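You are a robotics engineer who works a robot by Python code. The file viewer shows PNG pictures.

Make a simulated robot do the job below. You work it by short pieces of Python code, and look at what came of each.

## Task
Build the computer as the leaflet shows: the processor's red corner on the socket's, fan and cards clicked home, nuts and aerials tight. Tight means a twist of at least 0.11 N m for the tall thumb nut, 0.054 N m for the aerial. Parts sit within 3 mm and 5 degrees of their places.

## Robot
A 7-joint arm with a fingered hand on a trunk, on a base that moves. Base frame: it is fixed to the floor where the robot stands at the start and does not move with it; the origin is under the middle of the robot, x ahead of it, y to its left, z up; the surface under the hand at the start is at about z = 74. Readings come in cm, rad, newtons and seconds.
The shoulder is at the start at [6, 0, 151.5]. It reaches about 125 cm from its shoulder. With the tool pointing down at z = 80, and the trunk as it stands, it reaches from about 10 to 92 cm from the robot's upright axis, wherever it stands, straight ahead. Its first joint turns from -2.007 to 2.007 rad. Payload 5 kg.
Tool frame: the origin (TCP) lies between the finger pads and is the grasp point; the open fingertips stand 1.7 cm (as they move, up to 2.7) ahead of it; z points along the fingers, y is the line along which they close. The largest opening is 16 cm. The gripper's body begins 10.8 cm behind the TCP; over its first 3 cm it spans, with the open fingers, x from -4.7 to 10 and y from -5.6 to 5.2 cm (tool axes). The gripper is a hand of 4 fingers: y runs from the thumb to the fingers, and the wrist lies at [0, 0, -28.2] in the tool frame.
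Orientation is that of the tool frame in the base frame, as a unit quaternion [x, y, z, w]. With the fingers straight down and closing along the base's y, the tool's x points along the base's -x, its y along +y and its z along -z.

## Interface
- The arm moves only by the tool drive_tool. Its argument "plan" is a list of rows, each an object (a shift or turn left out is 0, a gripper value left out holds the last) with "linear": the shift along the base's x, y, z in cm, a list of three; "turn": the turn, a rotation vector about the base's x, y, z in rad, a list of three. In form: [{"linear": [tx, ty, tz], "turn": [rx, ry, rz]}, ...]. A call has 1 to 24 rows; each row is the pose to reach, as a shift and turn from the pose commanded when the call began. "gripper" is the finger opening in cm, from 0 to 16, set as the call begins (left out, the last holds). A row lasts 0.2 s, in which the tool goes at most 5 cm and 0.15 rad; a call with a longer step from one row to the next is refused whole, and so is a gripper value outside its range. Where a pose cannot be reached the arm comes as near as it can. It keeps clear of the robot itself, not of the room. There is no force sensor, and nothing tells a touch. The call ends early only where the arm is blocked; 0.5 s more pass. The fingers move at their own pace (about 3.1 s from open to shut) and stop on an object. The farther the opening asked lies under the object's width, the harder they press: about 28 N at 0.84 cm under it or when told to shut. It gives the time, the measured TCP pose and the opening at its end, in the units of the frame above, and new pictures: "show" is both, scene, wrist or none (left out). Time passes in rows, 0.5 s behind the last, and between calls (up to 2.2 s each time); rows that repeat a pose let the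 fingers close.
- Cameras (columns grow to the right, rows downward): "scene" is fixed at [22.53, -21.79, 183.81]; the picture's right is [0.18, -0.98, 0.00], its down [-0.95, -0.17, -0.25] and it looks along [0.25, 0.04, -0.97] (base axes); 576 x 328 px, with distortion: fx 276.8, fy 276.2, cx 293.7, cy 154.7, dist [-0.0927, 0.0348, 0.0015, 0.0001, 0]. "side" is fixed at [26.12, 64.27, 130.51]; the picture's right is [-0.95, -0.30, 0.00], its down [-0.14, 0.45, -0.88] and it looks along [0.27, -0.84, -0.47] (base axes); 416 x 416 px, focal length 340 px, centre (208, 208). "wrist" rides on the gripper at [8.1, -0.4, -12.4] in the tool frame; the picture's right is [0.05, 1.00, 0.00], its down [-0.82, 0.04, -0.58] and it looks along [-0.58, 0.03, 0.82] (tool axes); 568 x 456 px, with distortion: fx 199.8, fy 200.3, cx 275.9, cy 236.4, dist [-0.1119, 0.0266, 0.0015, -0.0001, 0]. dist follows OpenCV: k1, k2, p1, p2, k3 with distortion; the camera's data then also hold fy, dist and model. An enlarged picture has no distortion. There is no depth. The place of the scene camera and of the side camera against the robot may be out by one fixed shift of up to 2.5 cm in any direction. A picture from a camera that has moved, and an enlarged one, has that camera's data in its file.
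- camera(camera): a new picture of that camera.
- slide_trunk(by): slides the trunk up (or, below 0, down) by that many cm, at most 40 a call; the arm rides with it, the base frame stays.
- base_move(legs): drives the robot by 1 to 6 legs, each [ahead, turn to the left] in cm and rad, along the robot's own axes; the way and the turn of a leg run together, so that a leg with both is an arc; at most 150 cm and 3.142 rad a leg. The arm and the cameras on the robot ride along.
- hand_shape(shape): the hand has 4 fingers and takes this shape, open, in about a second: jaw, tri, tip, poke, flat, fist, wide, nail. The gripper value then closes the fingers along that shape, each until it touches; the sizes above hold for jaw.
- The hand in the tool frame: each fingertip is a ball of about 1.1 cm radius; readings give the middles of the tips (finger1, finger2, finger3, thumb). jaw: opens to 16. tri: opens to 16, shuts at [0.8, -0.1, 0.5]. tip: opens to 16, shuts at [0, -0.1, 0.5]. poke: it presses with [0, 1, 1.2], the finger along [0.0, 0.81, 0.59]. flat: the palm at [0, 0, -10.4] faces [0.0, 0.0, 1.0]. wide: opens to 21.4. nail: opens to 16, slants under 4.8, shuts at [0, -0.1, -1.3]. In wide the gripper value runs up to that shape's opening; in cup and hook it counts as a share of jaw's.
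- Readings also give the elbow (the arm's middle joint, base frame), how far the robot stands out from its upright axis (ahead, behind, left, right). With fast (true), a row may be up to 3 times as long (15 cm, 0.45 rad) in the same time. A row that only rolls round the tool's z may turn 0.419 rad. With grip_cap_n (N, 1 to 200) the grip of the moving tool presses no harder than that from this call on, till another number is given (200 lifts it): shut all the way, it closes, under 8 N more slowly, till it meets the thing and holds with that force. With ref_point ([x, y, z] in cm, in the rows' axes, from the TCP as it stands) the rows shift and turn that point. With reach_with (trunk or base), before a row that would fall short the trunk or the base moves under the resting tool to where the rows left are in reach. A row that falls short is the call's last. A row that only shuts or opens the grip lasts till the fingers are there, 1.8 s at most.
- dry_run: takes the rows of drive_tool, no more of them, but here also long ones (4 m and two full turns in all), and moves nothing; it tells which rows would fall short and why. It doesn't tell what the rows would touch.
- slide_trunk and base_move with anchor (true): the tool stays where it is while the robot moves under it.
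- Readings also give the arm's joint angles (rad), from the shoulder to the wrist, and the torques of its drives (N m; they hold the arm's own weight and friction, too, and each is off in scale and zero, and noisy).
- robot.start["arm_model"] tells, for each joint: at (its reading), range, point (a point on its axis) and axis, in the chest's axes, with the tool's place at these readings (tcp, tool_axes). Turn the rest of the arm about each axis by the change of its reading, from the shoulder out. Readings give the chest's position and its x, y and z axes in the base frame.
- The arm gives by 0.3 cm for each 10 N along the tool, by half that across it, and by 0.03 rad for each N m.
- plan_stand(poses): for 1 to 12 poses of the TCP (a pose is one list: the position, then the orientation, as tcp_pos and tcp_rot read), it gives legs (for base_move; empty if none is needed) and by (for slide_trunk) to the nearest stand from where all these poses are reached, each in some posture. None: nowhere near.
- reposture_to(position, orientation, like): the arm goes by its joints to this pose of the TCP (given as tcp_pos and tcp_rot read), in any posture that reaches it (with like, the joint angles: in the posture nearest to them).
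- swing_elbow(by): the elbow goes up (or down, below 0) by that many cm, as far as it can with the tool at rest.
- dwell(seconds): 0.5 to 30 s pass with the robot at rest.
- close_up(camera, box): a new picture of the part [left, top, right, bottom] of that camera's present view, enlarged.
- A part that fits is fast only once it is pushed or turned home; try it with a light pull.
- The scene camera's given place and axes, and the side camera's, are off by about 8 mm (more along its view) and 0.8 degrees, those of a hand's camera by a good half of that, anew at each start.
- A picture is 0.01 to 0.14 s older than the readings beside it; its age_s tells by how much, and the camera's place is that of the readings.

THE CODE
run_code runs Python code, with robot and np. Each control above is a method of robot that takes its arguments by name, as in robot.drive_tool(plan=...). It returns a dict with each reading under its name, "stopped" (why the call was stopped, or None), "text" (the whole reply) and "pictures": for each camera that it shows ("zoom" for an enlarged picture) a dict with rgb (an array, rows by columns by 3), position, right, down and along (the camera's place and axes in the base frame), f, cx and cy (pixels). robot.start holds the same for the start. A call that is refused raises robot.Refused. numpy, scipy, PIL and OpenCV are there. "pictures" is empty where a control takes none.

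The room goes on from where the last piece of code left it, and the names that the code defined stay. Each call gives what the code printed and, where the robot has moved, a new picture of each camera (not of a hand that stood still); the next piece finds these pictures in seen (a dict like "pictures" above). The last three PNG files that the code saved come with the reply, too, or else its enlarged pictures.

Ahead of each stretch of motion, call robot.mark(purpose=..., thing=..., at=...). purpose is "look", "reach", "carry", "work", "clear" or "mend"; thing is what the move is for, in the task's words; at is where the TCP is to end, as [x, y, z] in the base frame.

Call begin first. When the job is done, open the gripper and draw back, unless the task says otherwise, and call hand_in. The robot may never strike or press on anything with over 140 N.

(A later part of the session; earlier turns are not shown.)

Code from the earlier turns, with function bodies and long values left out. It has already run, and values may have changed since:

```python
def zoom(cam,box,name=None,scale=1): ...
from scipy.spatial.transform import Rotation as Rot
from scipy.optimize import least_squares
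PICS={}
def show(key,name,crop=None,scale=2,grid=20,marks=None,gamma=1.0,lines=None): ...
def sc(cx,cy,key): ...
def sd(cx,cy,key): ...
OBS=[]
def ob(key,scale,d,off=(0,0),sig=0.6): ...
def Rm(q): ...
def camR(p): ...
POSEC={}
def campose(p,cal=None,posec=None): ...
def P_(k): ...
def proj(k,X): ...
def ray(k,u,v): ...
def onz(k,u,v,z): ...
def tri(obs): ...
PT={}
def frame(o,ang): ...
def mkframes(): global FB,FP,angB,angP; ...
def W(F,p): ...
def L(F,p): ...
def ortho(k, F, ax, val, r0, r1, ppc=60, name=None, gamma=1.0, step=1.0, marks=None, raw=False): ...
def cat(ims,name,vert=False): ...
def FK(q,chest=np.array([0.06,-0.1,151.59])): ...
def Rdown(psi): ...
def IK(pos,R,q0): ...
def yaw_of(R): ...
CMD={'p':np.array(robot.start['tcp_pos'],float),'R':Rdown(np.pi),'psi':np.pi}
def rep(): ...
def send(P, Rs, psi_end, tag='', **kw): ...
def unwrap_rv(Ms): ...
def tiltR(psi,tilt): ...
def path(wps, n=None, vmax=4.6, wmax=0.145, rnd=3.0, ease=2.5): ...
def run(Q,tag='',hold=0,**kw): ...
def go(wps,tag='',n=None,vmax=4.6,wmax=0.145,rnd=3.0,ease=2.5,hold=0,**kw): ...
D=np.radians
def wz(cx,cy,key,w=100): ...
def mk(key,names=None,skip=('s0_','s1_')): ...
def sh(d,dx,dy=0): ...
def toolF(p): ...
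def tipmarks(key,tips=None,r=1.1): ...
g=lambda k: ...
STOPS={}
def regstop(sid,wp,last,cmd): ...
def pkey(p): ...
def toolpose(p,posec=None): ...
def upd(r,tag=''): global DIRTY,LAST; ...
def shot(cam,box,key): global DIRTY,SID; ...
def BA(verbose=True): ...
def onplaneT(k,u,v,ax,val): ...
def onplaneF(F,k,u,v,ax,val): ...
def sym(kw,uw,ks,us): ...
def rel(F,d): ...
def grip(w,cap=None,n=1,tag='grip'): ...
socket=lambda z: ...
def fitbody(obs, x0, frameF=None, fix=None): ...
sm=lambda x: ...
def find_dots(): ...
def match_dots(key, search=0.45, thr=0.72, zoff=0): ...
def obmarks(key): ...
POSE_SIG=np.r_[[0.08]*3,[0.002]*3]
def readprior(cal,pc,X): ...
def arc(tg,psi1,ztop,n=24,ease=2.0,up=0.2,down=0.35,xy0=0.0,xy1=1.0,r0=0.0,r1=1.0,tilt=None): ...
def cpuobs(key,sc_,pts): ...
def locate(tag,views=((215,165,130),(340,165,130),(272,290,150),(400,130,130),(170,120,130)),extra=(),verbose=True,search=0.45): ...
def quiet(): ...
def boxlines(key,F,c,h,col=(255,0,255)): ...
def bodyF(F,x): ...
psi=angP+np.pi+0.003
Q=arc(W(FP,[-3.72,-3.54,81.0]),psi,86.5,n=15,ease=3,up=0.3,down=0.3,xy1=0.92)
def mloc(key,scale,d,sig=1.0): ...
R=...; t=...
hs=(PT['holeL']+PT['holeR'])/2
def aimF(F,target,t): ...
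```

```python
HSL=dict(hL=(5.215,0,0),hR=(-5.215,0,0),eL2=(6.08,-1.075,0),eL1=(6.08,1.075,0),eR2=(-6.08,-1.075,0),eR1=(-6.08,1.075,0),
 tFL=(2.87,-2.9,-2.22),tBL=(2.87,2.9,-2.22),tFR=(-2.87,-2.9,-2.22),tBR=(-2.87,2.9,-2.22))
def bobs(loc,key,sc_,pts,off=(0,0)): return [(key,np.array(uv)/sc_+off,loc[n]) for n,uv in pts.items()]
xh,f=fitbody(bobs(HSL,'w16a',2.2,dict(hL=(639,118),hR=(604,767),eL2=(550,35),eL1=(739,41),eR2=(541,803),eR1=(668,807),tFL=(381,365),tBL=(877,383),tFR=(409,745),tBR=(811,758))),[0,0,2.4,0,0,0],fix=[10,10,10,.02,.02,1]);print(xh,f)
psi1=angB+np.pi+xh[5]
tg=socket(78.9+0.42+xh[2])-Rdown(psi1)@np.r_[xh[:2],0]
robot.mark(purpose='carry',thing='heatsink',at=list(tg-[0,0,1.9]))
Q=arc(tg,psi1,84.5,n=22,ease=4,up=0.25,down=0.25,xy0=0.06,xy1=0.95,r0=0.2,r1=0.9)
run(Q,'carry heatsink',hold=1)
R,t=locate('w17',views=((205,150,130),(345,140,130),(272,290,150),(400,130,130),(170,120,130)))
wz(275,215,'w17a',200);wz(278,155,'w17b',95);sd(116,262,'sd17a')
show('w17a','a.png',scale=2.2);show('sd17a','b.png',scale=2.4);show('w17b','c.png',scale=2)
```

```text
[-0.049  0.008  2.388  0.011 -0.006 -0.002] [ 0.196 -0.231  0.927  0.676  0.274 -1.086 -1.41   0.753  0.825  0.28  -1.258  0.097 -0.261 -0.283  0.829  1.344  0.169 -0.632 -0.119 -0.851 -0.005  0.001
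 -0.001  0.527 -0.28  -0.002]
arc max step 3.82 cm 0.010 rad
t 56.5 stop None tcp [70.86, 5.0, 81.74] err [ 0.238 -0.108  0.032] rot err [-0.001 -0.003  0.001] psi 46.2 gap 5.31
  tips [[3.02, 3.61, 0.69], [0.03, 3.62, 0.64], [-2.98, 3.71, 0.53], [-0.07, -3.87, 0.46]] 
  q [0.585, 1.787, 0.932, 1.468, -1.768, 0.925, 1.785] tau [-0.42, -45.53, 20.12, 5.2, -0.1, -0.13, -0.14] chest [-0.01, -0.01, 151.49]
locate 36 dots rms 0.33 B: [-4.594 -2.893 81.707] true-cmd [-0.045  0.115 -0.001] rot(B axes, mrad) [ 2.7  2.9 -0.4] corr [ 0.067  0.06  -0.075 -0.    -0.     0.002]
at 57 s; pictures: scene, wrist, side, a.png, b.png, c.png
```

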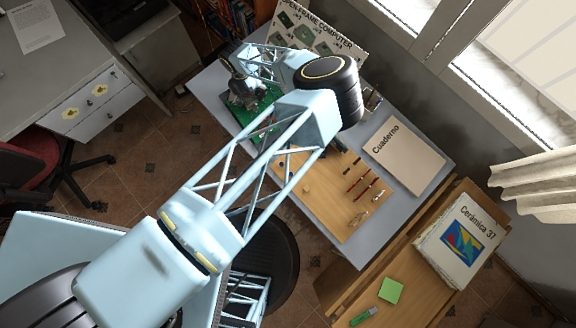

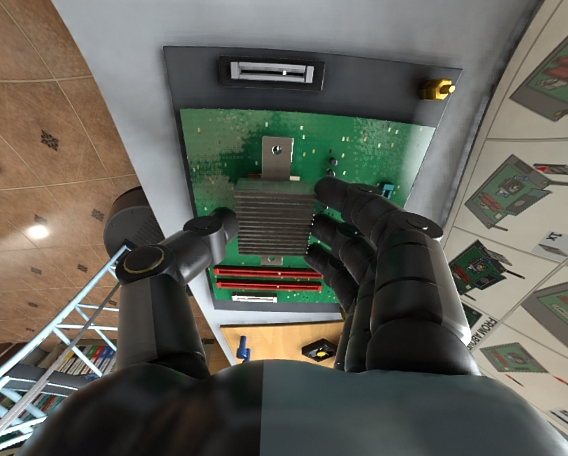

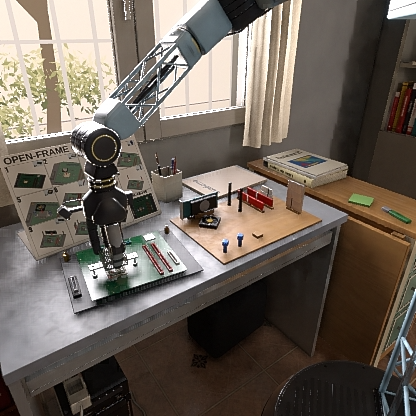

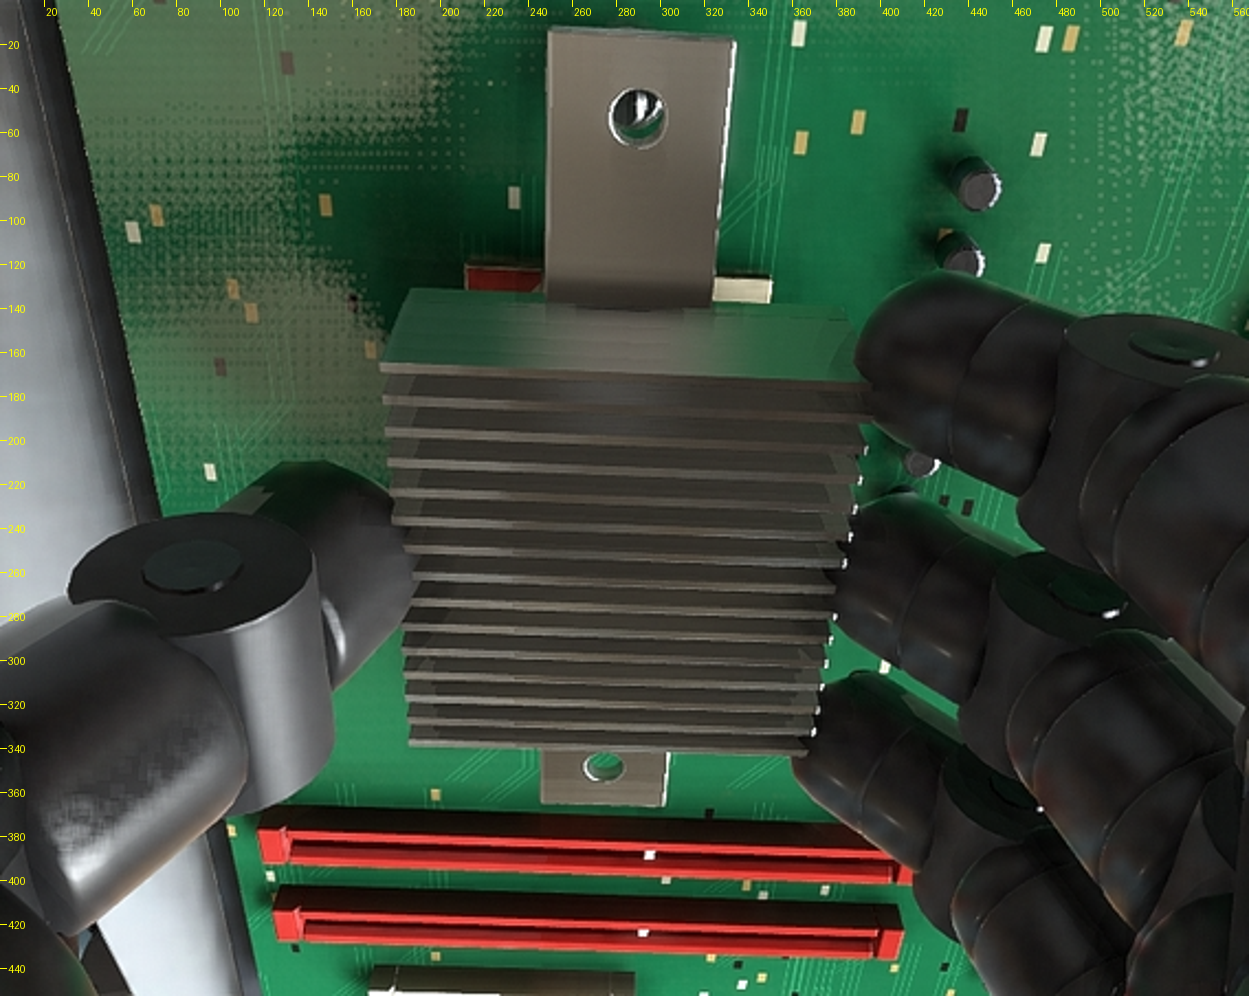

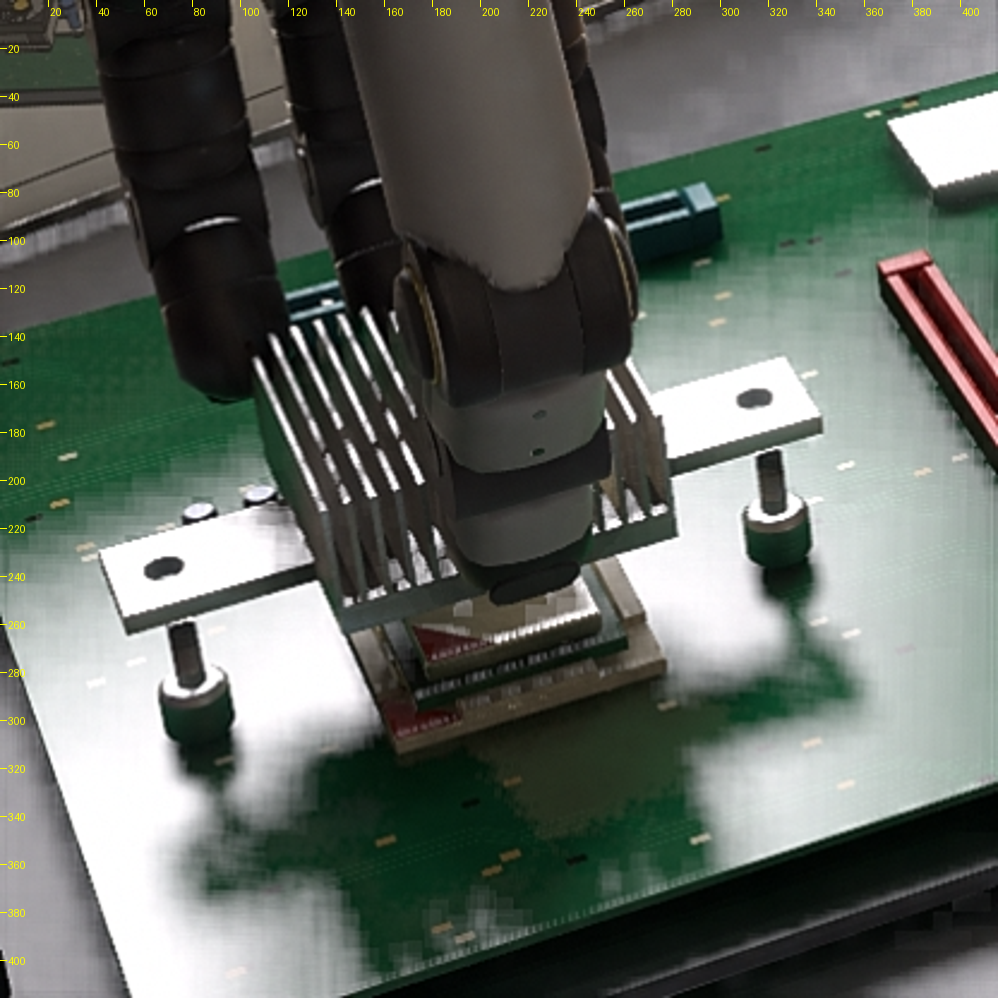

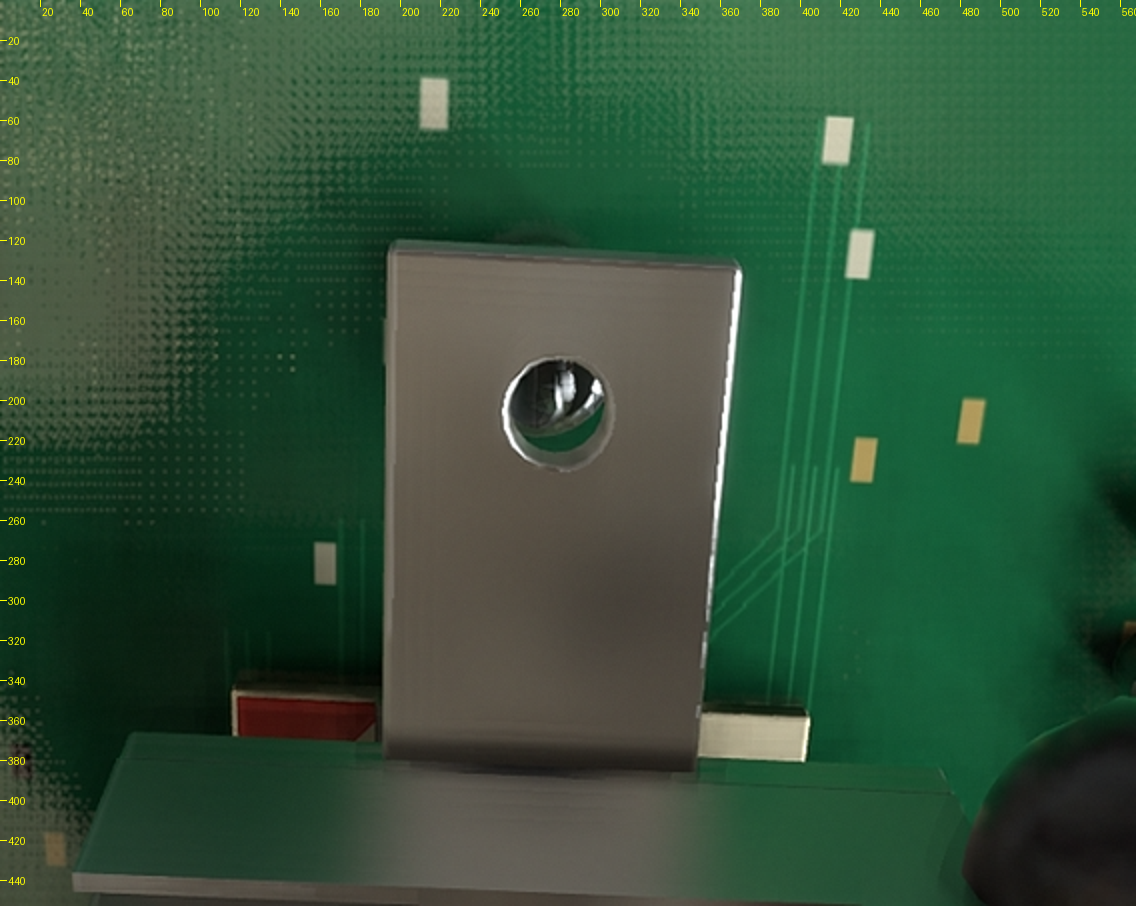

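```python
def T_(F,*o): return L(F,tri([(k,u/s,v/s) for k,u,v,s in o]))
studL=T_(FB,('w6a',843,319,1.7),('sd0a',528,477,2.4),('sc0a',419,427,2.4));studR=T_(FB,('w6e',469,186,1.7),('sd0b',566,450,2.4),('sc0b',581,141,2.4))
print(studL,studR, L(FB,onz('w6a',845/1.7,291/1.7,76.95)),L(FB,onz('w13a',663/2.2,33/2.2,78.22)))
hL=T_(FB,('w17a',638,118,2.2),('sd17a',163,567,2.4));hR=T_(FB,('w17a',603,767,2.2),('sd17a',754,398,2.4));print(hL,hR)
print(L(FB,W(bodyF((t,R),xh),HSL['hL'])),L(FB,W(bodyF((t,R),xh),HSL['hR'])))
```

```text
[-9.701 -2.992 78.272] [ 0.705 -2.972 78.242] [-9.725 -3.019 76.95 ] [-9.499 -3.029 78.22 ]
[-9.786 -2.895 79.414] [ 0.578 -2.931 79.414]
[-9.767 -2.876 79.304] [ 0.663 -2.881 79.333]
at 57 s; pictures: none, as the robot has not moved
```

```python
go([(rel(FB,[0.08,-0.095,-0.6]),CMD['psi']+0.003)],'hs to studs',n=2,hold=1)
VH=((205,150,130),(345,140,130),(272,290,150),(400,130,130),(170,120,130))
R,t=locate('w18',views=VH)
print(L(FB,W(bodyF((t,R),xh),HSL['hL'])),L(FB,W(bodyF((t,R),xh),HSL['hR'])))
wz(278,155,'w18b',95);sd(116,262,'sd18a')
show('sd18a','b.png',crop=(20,130,380,330),scale=3.5);show('w18b','c.png',crop=(180,110,400,300),scale=3)
```

```text
2 rows
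t 57.4 stop None tcp [70.68, 5.13, 81.1] err [ 0.182  0.015 -0.008] rot err [-0.001 -0.003 -0.004] psi 46.4 gap 5.31
  tips [[3.02, 3.61, 0.69], [0.03, 3.62, 0.64], [-2.98, 3.71, 0.53], [-0.07, -3.87, 0.46]] 
  q [0.581, 1.794, 0.927, 1.463, -1.772, 0.918, 1.789] tau [-1.48, -45.22, 19.82, 3.88, 0.08, -0.06, -0.14] chest [-0.01, -0.01, 151.49]
locate 36 dots rms 0.34 B: [-4.507 -3.084 81.174] true-cmd [-0.039  0.019  0.066] rot(B axes, mrad) [ 3.2  3.2 -3.7] corr [ 0.147  0.034 -0.049 -0.001 -0.001  0.   ]
[-9.681 -3.065 78.773] [ 0.749 -3.072 78.798]
at 57 s; pictures: scene, wrist, side, b.png, c.png
```

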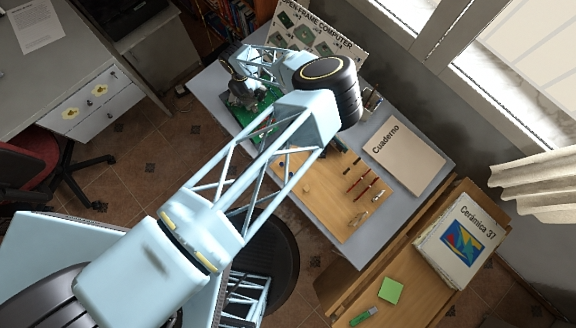

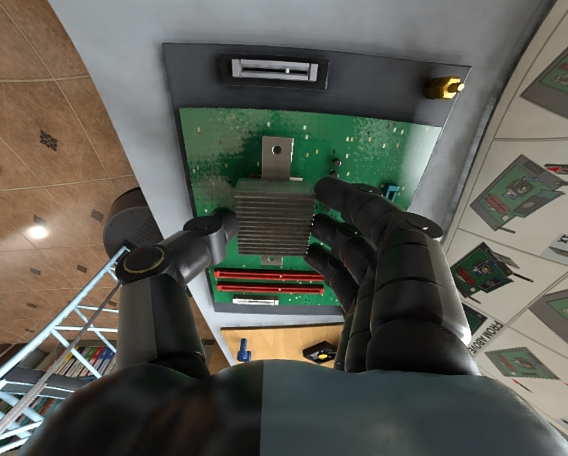

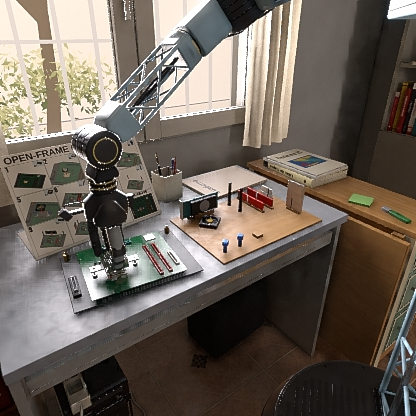

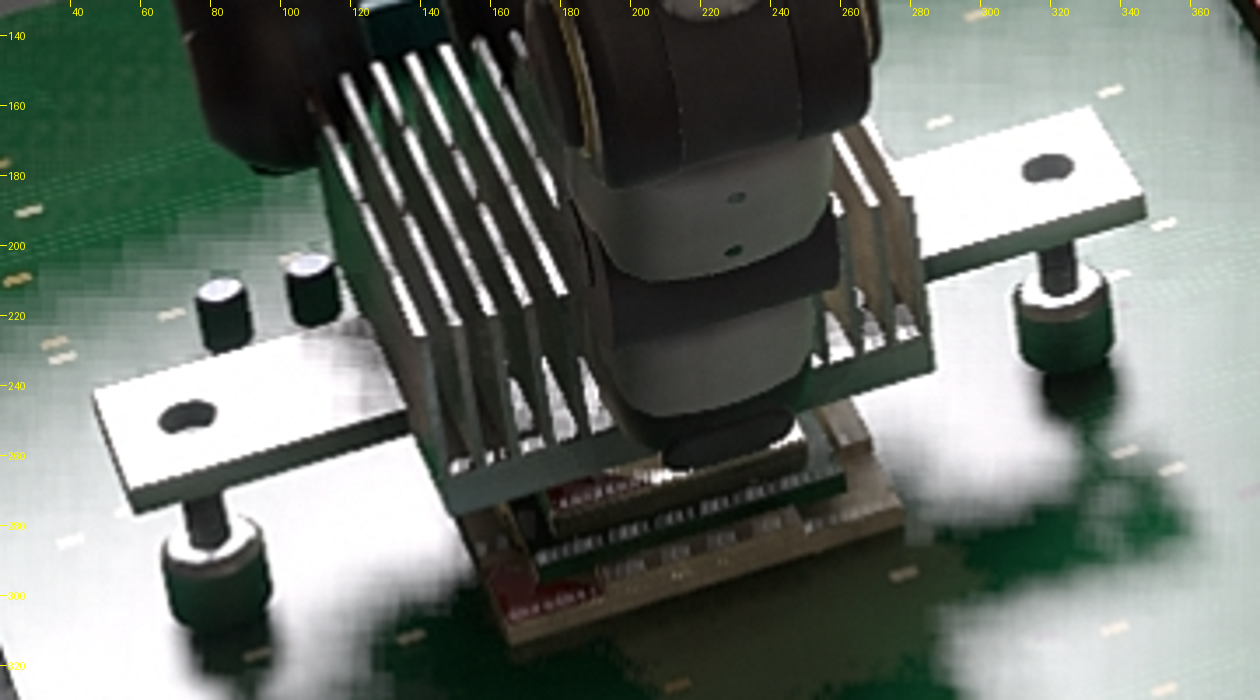

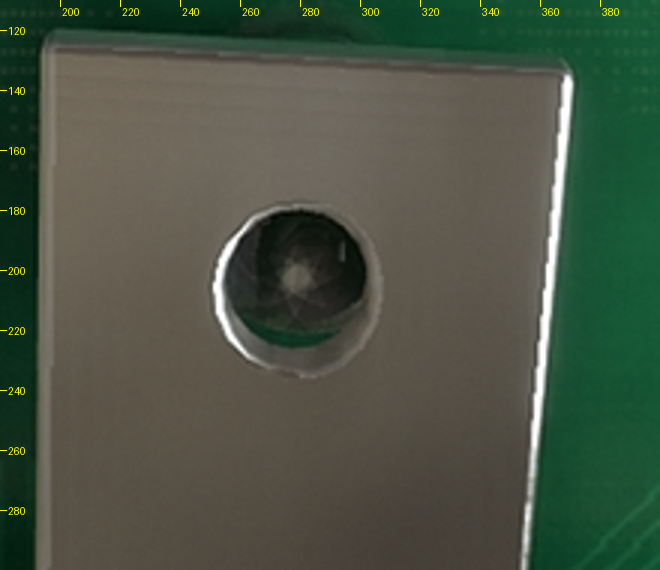

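```python
go([(rel(FB,[-0.01,0.03,-1.45]),CMD['psi']+0.002)],'hs down',n=5,hold=1)
R,t=locate('w19',views=VH)
print(L(FB,W(bodyF((t,R),xh),HSL['hL'])),L(FB,W(bodyF((t,R),xh),HSL['hR'])))
wz(275,215,'w19a',200);sd(116,262,'sd19a')
show('sd19a','b.png',crop=(20,130,380,330),scale=3.5);show('w19a','a.png',scale=2.2)
```

```text
5 rows
t 58.7 stop None tcp [70.72, 4.95, 79.66] err [ 0.193 -0.152  0.002] rot err [-0.    -0.004 -0.004] psi 46.5 gap 5.31
  tips [[3.02, 3.61, 0.69], [0.03, 3.62, 0.64], [-2.98, 3.71, 0.53], [-0.07, -3.87, 0.46]] 
  q [0.572, 1.81, 0.915, 1.435, -1.773, 0.901, 1.78] tau [-1.21, -44.59, 18.36, 4.72, -0.21, -0.04, -0.04] chest [-0.03, -0.01, 151.5]
locate 36 dots rms 0.36 B: [-4.473 -3.035 79.745] true-cmd [0.006 0.038 0.086] rot(B axes, mrad) [ 2.1  3.2 -5.4] corr [ 0.096  0.022 -0.032 -0.002  0.001  0.001]
[-9.647 -3.02  77.344] [ 0.783 -3.024 77.369]
at 59 s; pictures: scene, wrist, side, b.png, a.png
```

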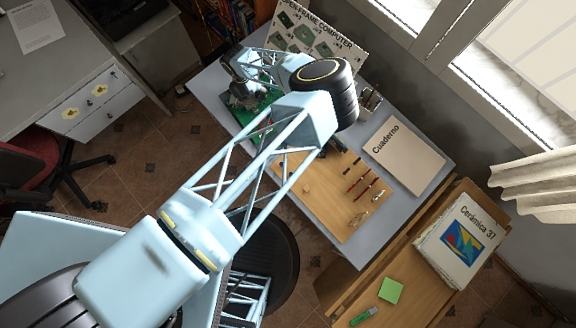

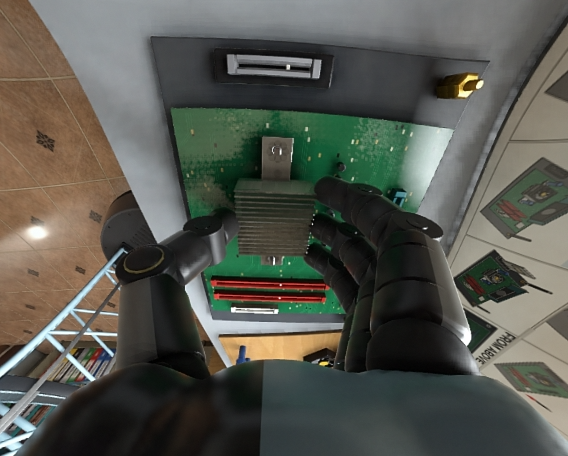

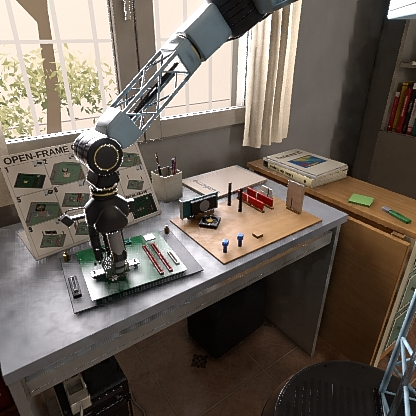

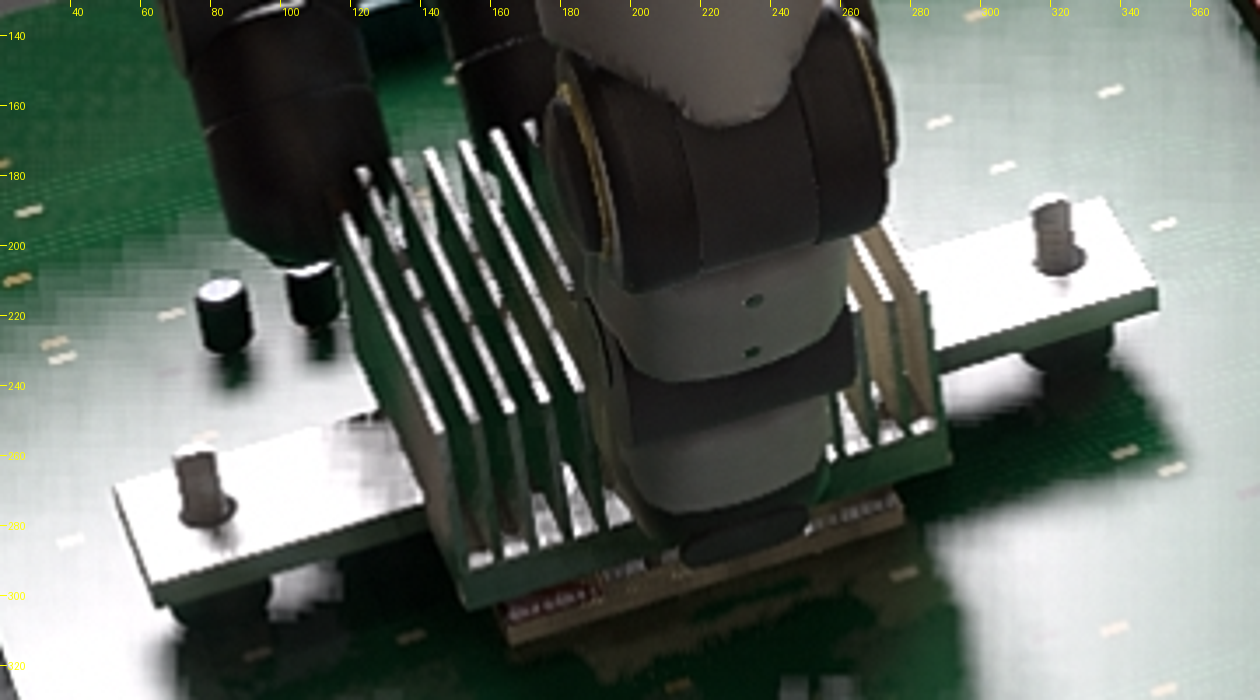

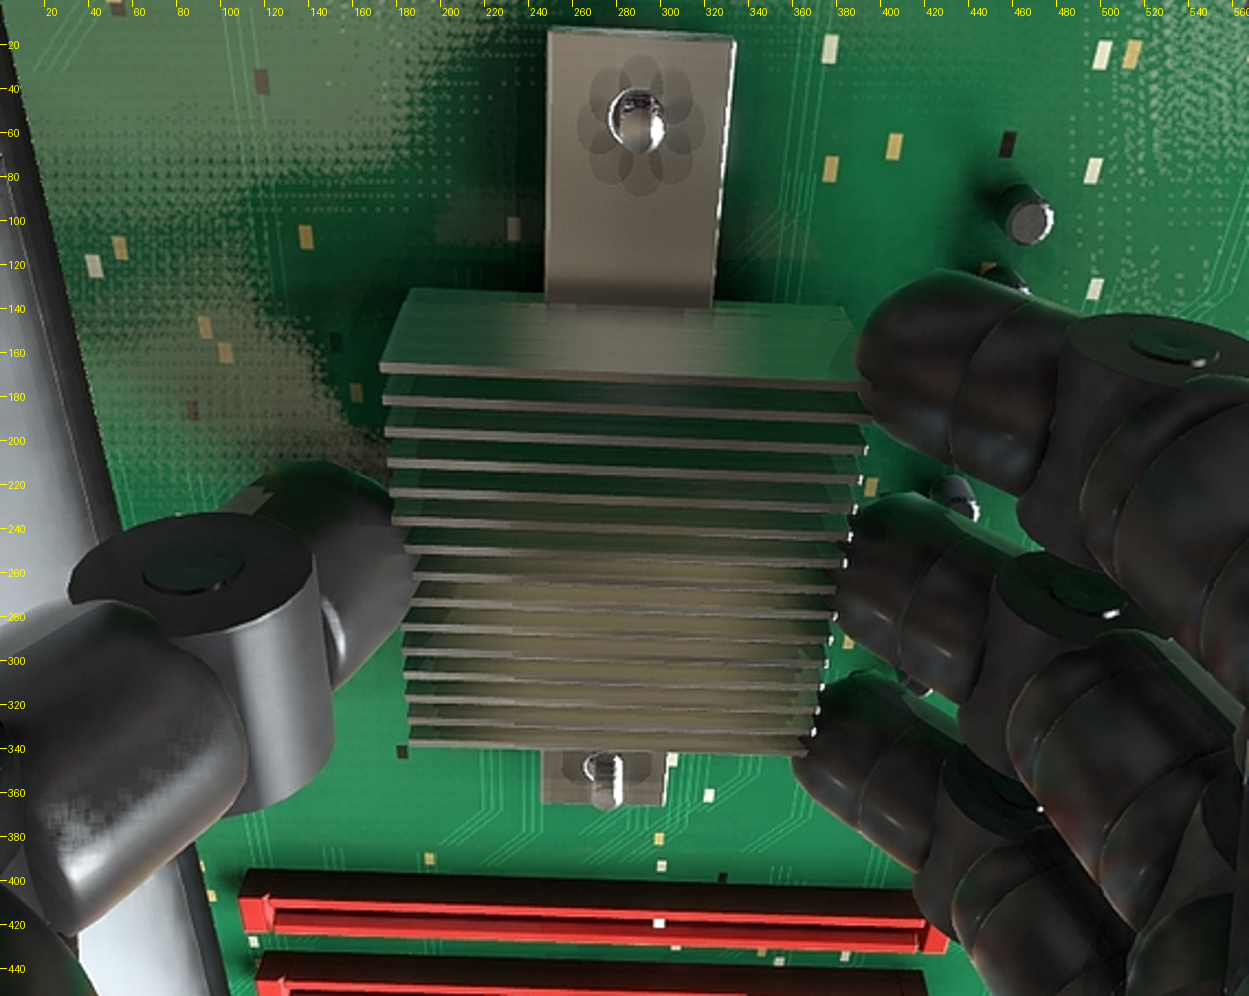

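```python
robot.mark(purpose='clear',thing='heatsink',at=list(CMD['p']+[0,0,4]))
grip(6.8,n=1,tag='release hs')
go([(CMD['p']+[0,0,3.2],None)],'hs up',n=3)
n1=L(FP,PT['nut1'])
robot.mark(purpose='reach',thing='first thumb nut',at=list(W(FP,[n1[0],n1[1],78.9])))
Q=arc(W(FP,[n1[0],n1[1],81.6]),D(170),85.5,n=18,ease=3,up=0.3,down=0.3,xy1=0.92)
run(Q,'above nut1',gripper=2.8,hold=1)
wz(275,215,'w20a',200);sd(222,232,'sd20a');sd(116,266,'sd20b')
show('w20a','a.png',scale=2.2,marks=mk('w20a'),lines=tipmarks('w20a'));show('sd20a','b.png',scale=2.4,lines=tipmarks('sd20a'));show('sd20b','c.png',scale=2.4)
```

```text
t 59.9 stop None tcp [70.7, 5.05, 79.58] err [ 0.173 -0.052 -0.078] rot err [-0.001 -0.003 -0.004] psi 46.5 gap 6.76
  tips [[2.99, 4.44, 0.58], [0.01, 4.4, 0.75], [-3.02, 4.36, 0.55], [0.03, -4.65, 0.43]] 
  q [0.576, 1.822, 0.925, 1.429, -1.784, 0.909, 1.777] tau [-0.95, -44.2, 20.4, 4.59, -0.03, -0.02, -0.17] chest [0.0, 0.01, 151.57]
3 rows
t 60.9 stop None tcp [70.57, 5.11, 83.1] err [0.043 0.008 0.242] rot err [-0.002 -0.001  0.001] psi 46.5 gap 6.76
  tips [[2.99, 4.44, 0.58], [0.01, 4.4, 0.75], [-3.02, 4.36, 0.55], [0.03, -4.65, 0.43]] 
  q [0.592, 1.772, 0.937, 1.494, -1.766, 0.937, 1.791] tau [-0.9, -44.2, 20.55, 3.78, -0.13, -0.02, 0.07] chest [-0.02, 0.01, 151.58]
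arc max step 3.09 cm 0.135 rad
t 64.9 stop None tcp [46.62, -13.51, 81.63] err [0.143 0.004 0.03 ] rot err [ 0.004 -0.002  0.   ] psi 170.0 gap 2.73
  tips [[2.94, 2.55, 0.55], [0.0, 2.37, 0.64], [-3.0, 2.34, 0.69], [0.07, -2.7, 0.52]] 
  q [0.757, 1.492, 0.382, 1.986, -2.26, 0.497, 0.204] tau [-2.33, -40.12, 11.08, 5.97, 0.11, -0.3, 0.01] chest [-0.01, -0.0, 151.59]
at 65 s; pictures: scene, wrist, side, a.png, b.png, c.png
```

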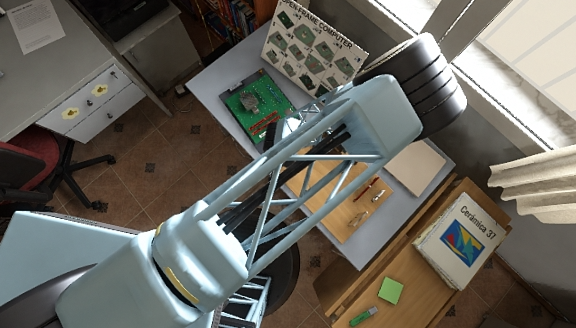

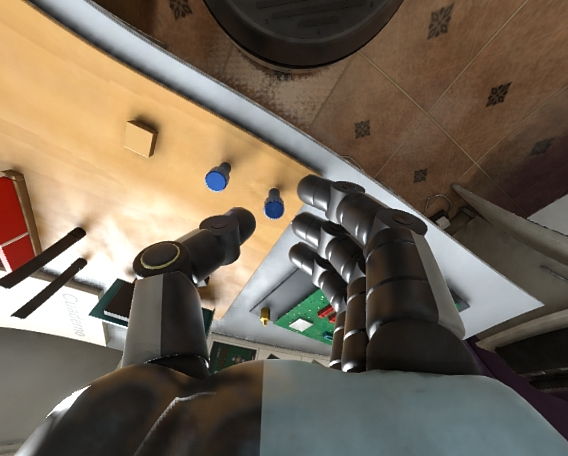

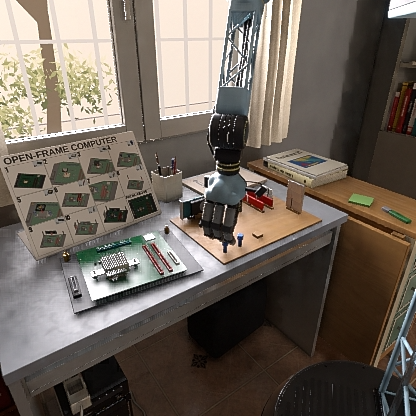

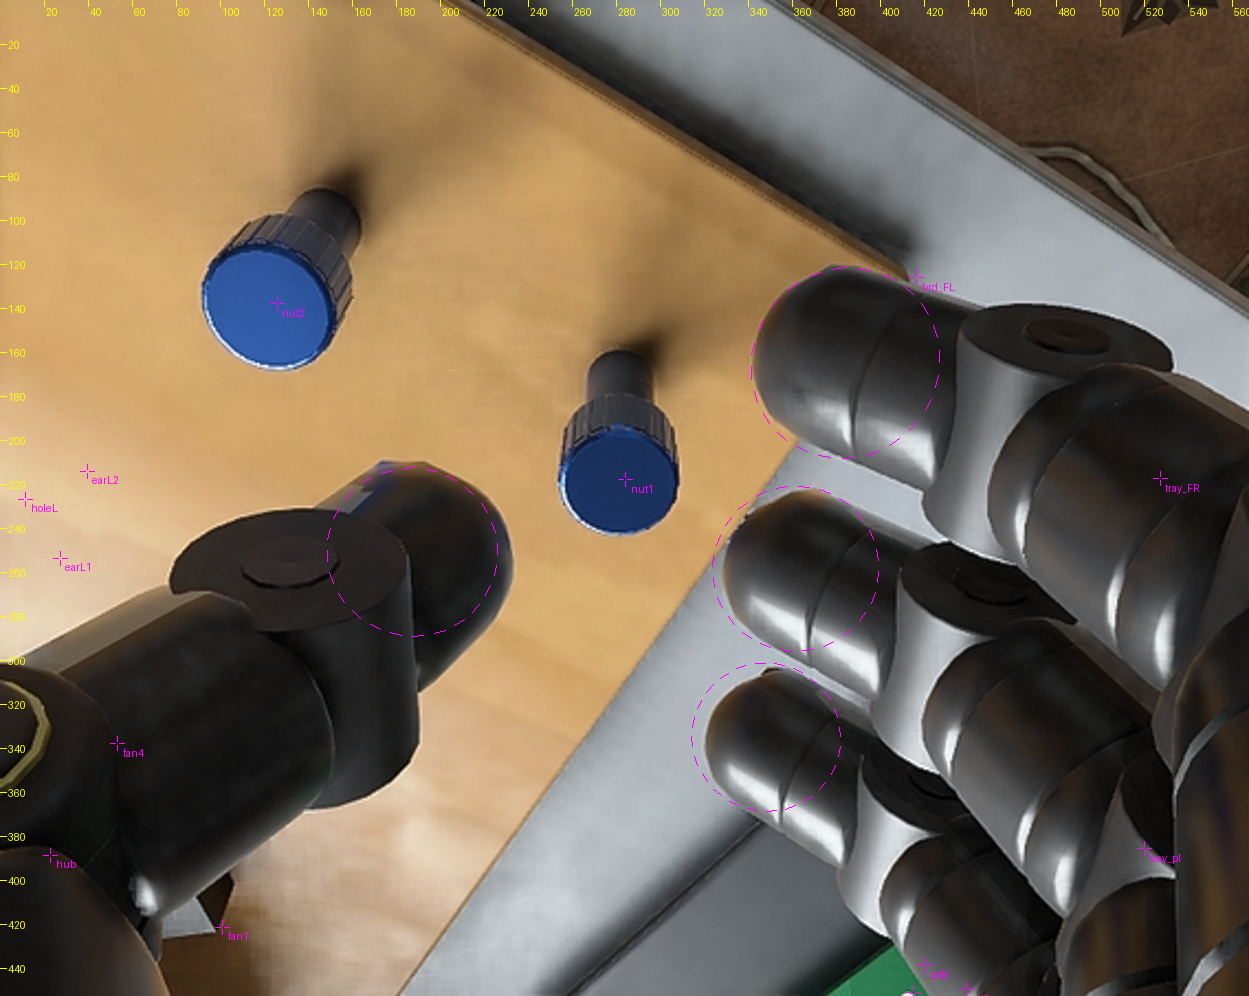

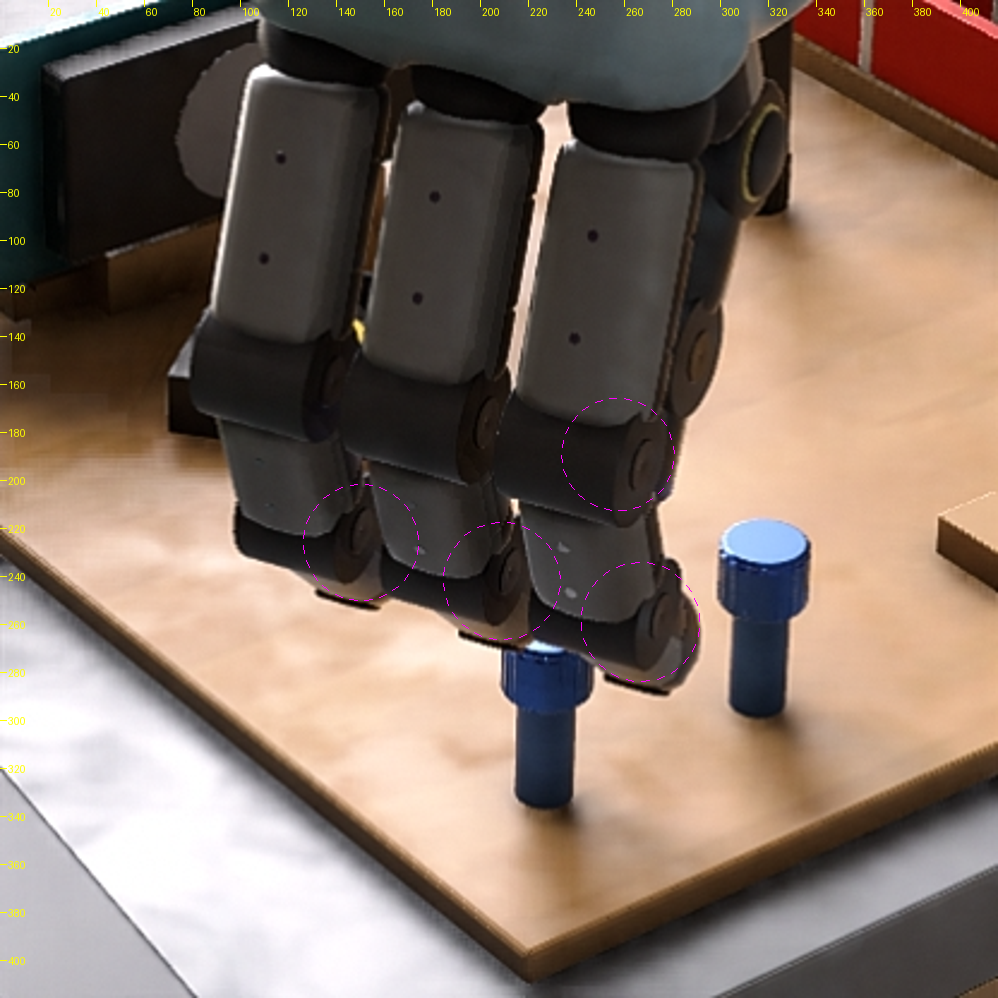

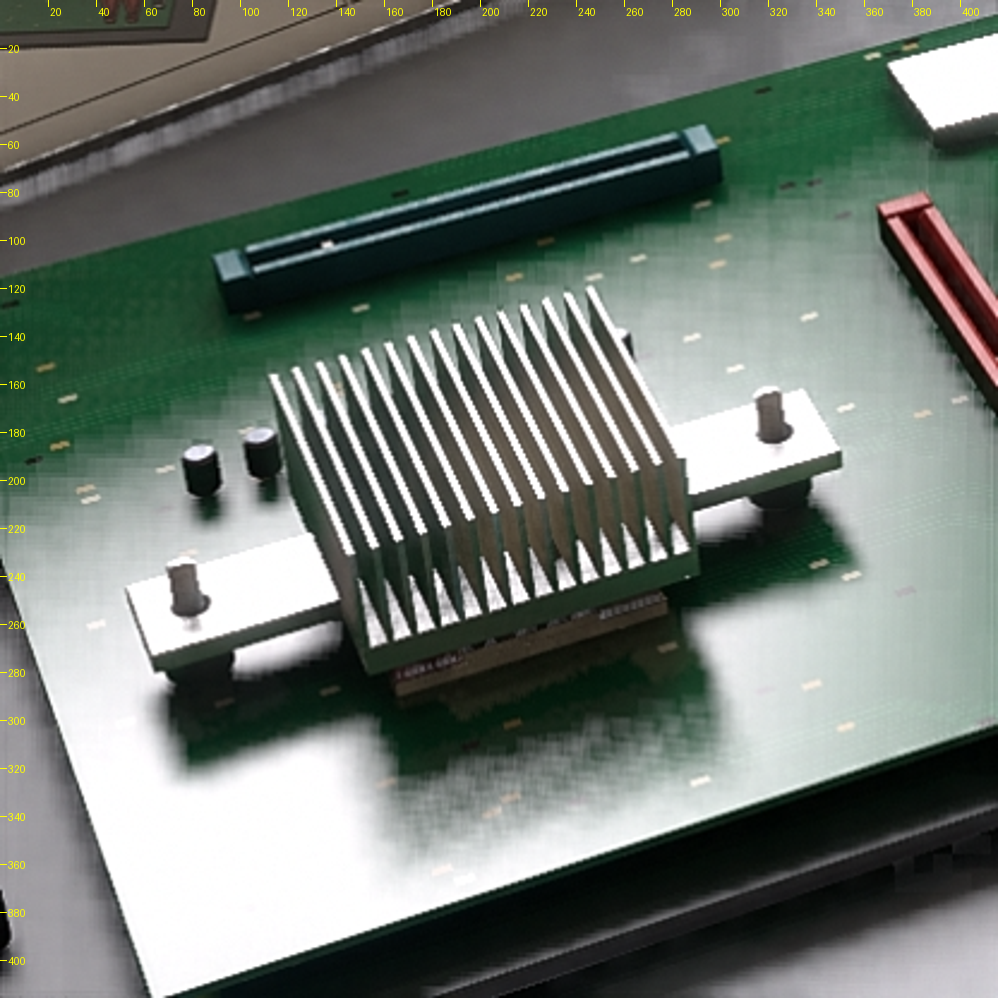

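```python
R,t=mloc('w20a',2.2,dict(nut1=(618,480),nut2=(269,308)))
c=(PT['nut1']-t)@R;print('nut in tool',c, 'diam',np.linalg.norm(onplaneT('w20a',558/2.2,482/2.2,2,c[2])-onplaneT('w20a',679/2.2,478/2.2,2,c[2])))
print('thumb IP',onplaneT('w20a',290/2.2,561/2.2,0,1.26),'DIP f1',onplaneT('w20a',1067/2.2,336/2.2,0,3.98))
print('hs top',[onplaneF(FB,'sd20b',u/2.4,v/2.4,1,vv) for u,v,vv in[(350,553,-5.9),(684,458,-5.9),(273,376,-0.1),(591,288,-0.1)]],'ear',onplaneF(FB,'sd20b',190/2.4,603/2.4,1,-3.0),onplaneF(FB,'sd20b',774/2.4,431/2.4,1,-3.0))
p=CMD['p']+R@np.array([c[0],c[1]+0.05,c[2]-0.3])
go([(p,None)],'nut1 down',vmax=1.2)
grip(0,8,n=5)
wz(275,235,'w21a',130);sd(222,232,'sd21a')
show('w21a','a.png',scale=2.2,lines=tipmarks('w21a'));show('sd21a','b.png',scale=2.4,lines=tipmarks('sd21a'))
```

```text
mloc res [ 0.3  0.7 -0.1 -0.9] corr [ 0.001  0.107 -0.028  0.    -0.    -0.001] 
 P: [-17.417 -11.019  81.666] true-cmd [ 0.033 -0.068  0.066] rot [-0.1  4.5 -3.4]
nut in tool [-0.07  -0.013  2.999] diam 1.8151844602721021
thumb IP [ 1.26  -3.663 -1.673] DIP f1 [ 3.98  4.5  -0.93]
hs top [array([-7.313, -5.9  , 79.615]), array([-1.584, -5.9  , 79.541]), array([-7.279, -0.1  , 79.55 ]), array([-1.563, -0.1  , 79.539])] ear [-9.659 -3.    77.43 ] [ 0.73  -3.    77.417]
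4 rows
t 66.1 stop None tcp [46.74, -13.36, 78.86] err [ 0.181  0.12  -0.041] rot err [ 0.004 -0.002 -0.002] psi 170.0 gap 2.73
  tips [[2.94, 2.55, 0.55], [0.0, 2.37, 0.64], [-3.0, 2.34, 0.69], [0.07, -2.7, 0.52]] 
  q [0.75, 1.545, 0.374, 1.932, -2.271, 0.492, 0.201] tau [-1.62, -40.7, 11.9, 6.28, -0.08, 0.03, -0.23] chest [-0.01, -0.01, 151.59]
t 68.2 stop None tcp [46.74, -13.36, 78.91] err [0.181 0.12  0.009] rot err [ 0.004 -0.002 -0.002] psi 170.0 gap 0.63
  tips [[3.02, 0.75, 0.6], [-0.03, 1.9, 0.68], [-3.02, 0.78, 0.63], [0.0, -1.93, 0.31]] 
  q [0.752, 1.545, 0.374, 1.932, -2.272, 0.492, 0.201] tau [-0.85, -41.02, 12.54, 7.01, 0.03, -0.13, -0.15] chest [-0.01, -0.0, 151.59]
at 68 s; pictures: scene, wrist, side, a.png, b.png
```

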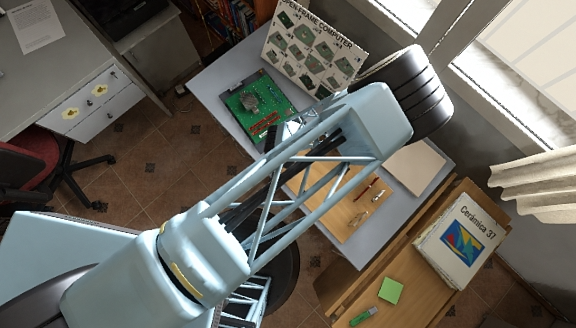

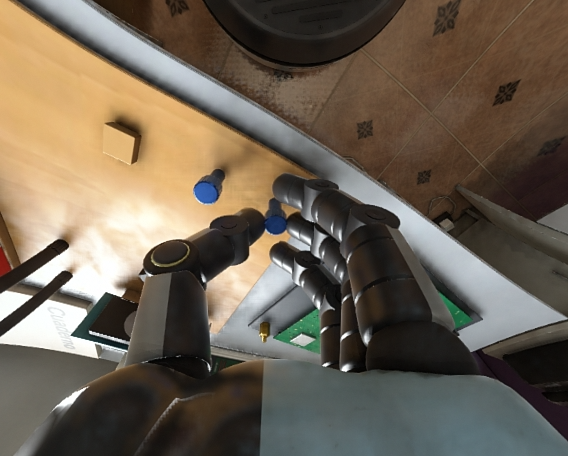

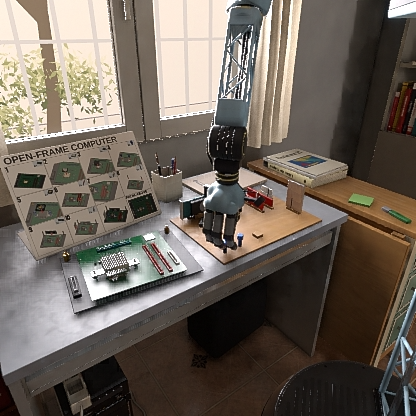

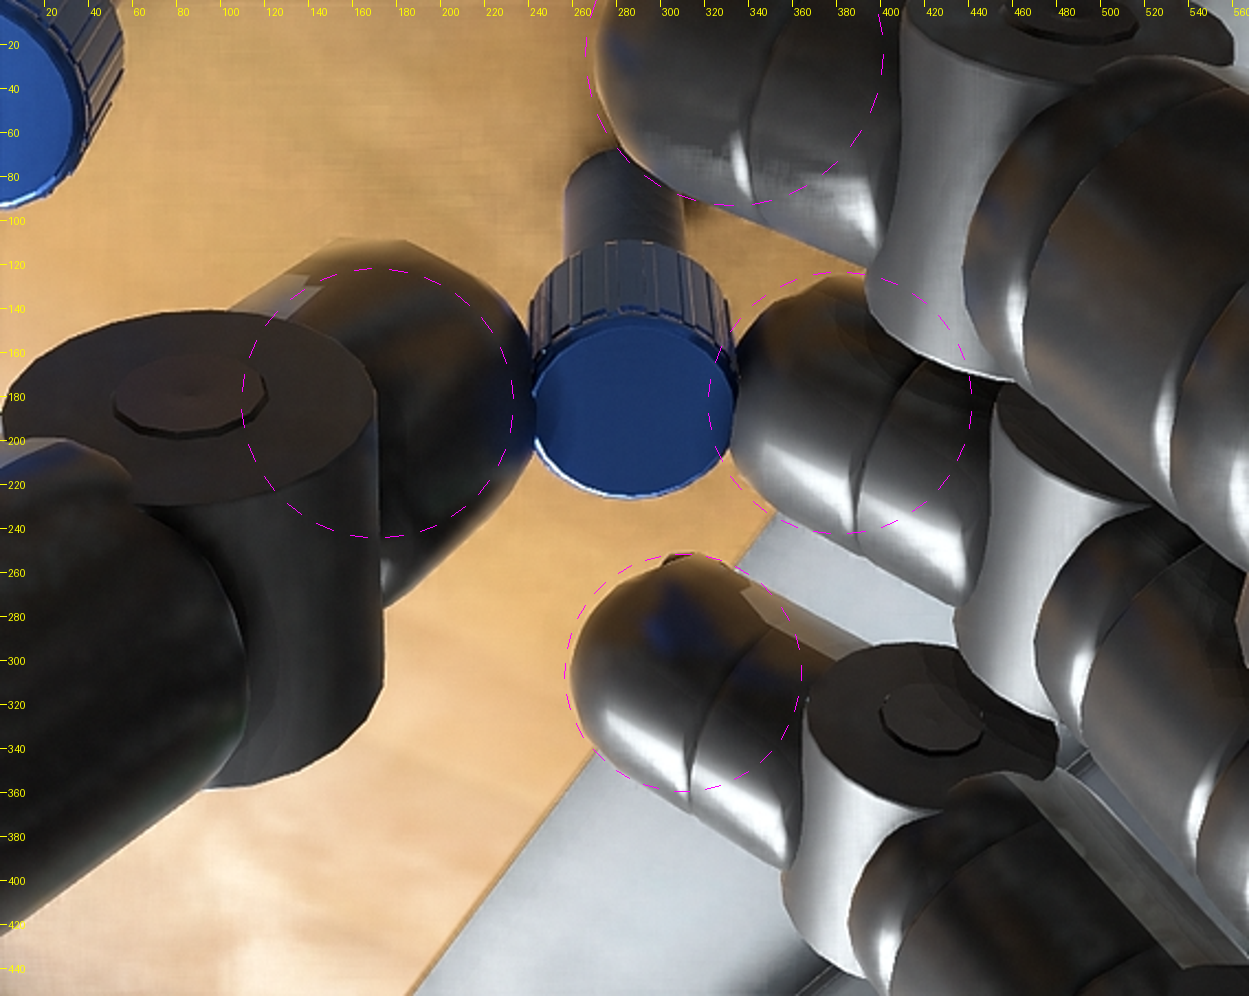

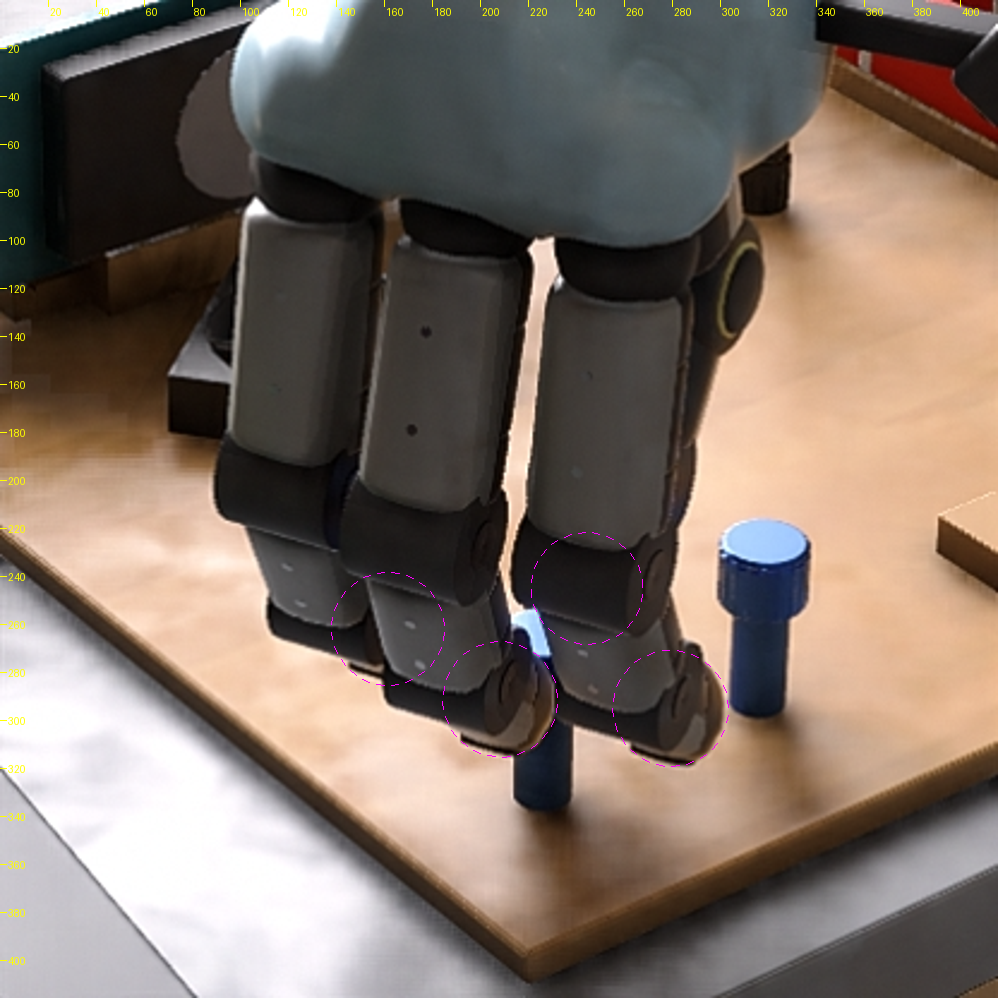

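```python
cn=onplaneT('w21a',633/2.2,408/2.2,2,0.25);print(cn)
STUD={'L':np.array([-9.71,-3.0]),'R':np.array([0.71,-2.98])}
psi1=D(290)
tg=W(FB,[*STUD['L'],83.05])-Rdown(psi1)@np.r_[cn[:2],0]
robot.mark(purpose='carry',thing='first thumb nut',at=list(tg-[0,0,1.0]))
Q=arc(tg,psi1,86.0,n=22,ease=4,up=0.3,down=0.25,xy0=0.05,xy1=0.93,r0=0.05,r1=0.97)
def dry(Q):
    rows=[dict(linear=[float(x) for x in (q[:3]-CMD['p'])],turn=[float(x) for x in rv]) for q,rv in zip(Q,unwrap_rv([tiltR(q[3],q[4:])@CMD['R'].T for q in Q]))]
    s=robot.dry_run(plan=rows)['text'];print(s.split('\n')[0] if s.startswith('every') else s);return s.startswith('every')
if dry(Q):
    run(Q,'carry nut1',hold=1)
    wz(275,215,'w22a',130);sd(96,262,'sd22a');wz(275,215,'w22w',480)
    show('w22a','a.png',scale=2.2,lines=tipmarks('w22a'));show('sd22a','b.png',scale=2.4,lines=tipmarks('sd22a'));show('w22w','c.png',scale=2.2,marks=mk('w22w'))
```

```text
[0.108 0.152 0.25 ]
arc max step 3.19 cm 0.120 rad
every row is in reach
t 73.1 stop None tcp [74.53, 9.03, 83.06] err [0.23  0.043 0.01 ] rot err [-0.003 -0.001 -0.001] psi 290.0 gap 0.72
  tips [[3.03, 0.42, 0.46], [-0.01, 1.89, 0.55], [-3.04, 0.32, 0.57], [0.0, -1.77, 0.3]] 
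  q [-0.328, 1.459, -0.279, 1.382, -2.382, -0.408, -0.77] tau [-1.95, -51.56, 0.47, -2.81, 0.07, -0.38, 0.05] chest [0.2, -0.03, 150.81]
at 73 s; pictures: scene, wrist, side, a.png, b.png, c.png
```

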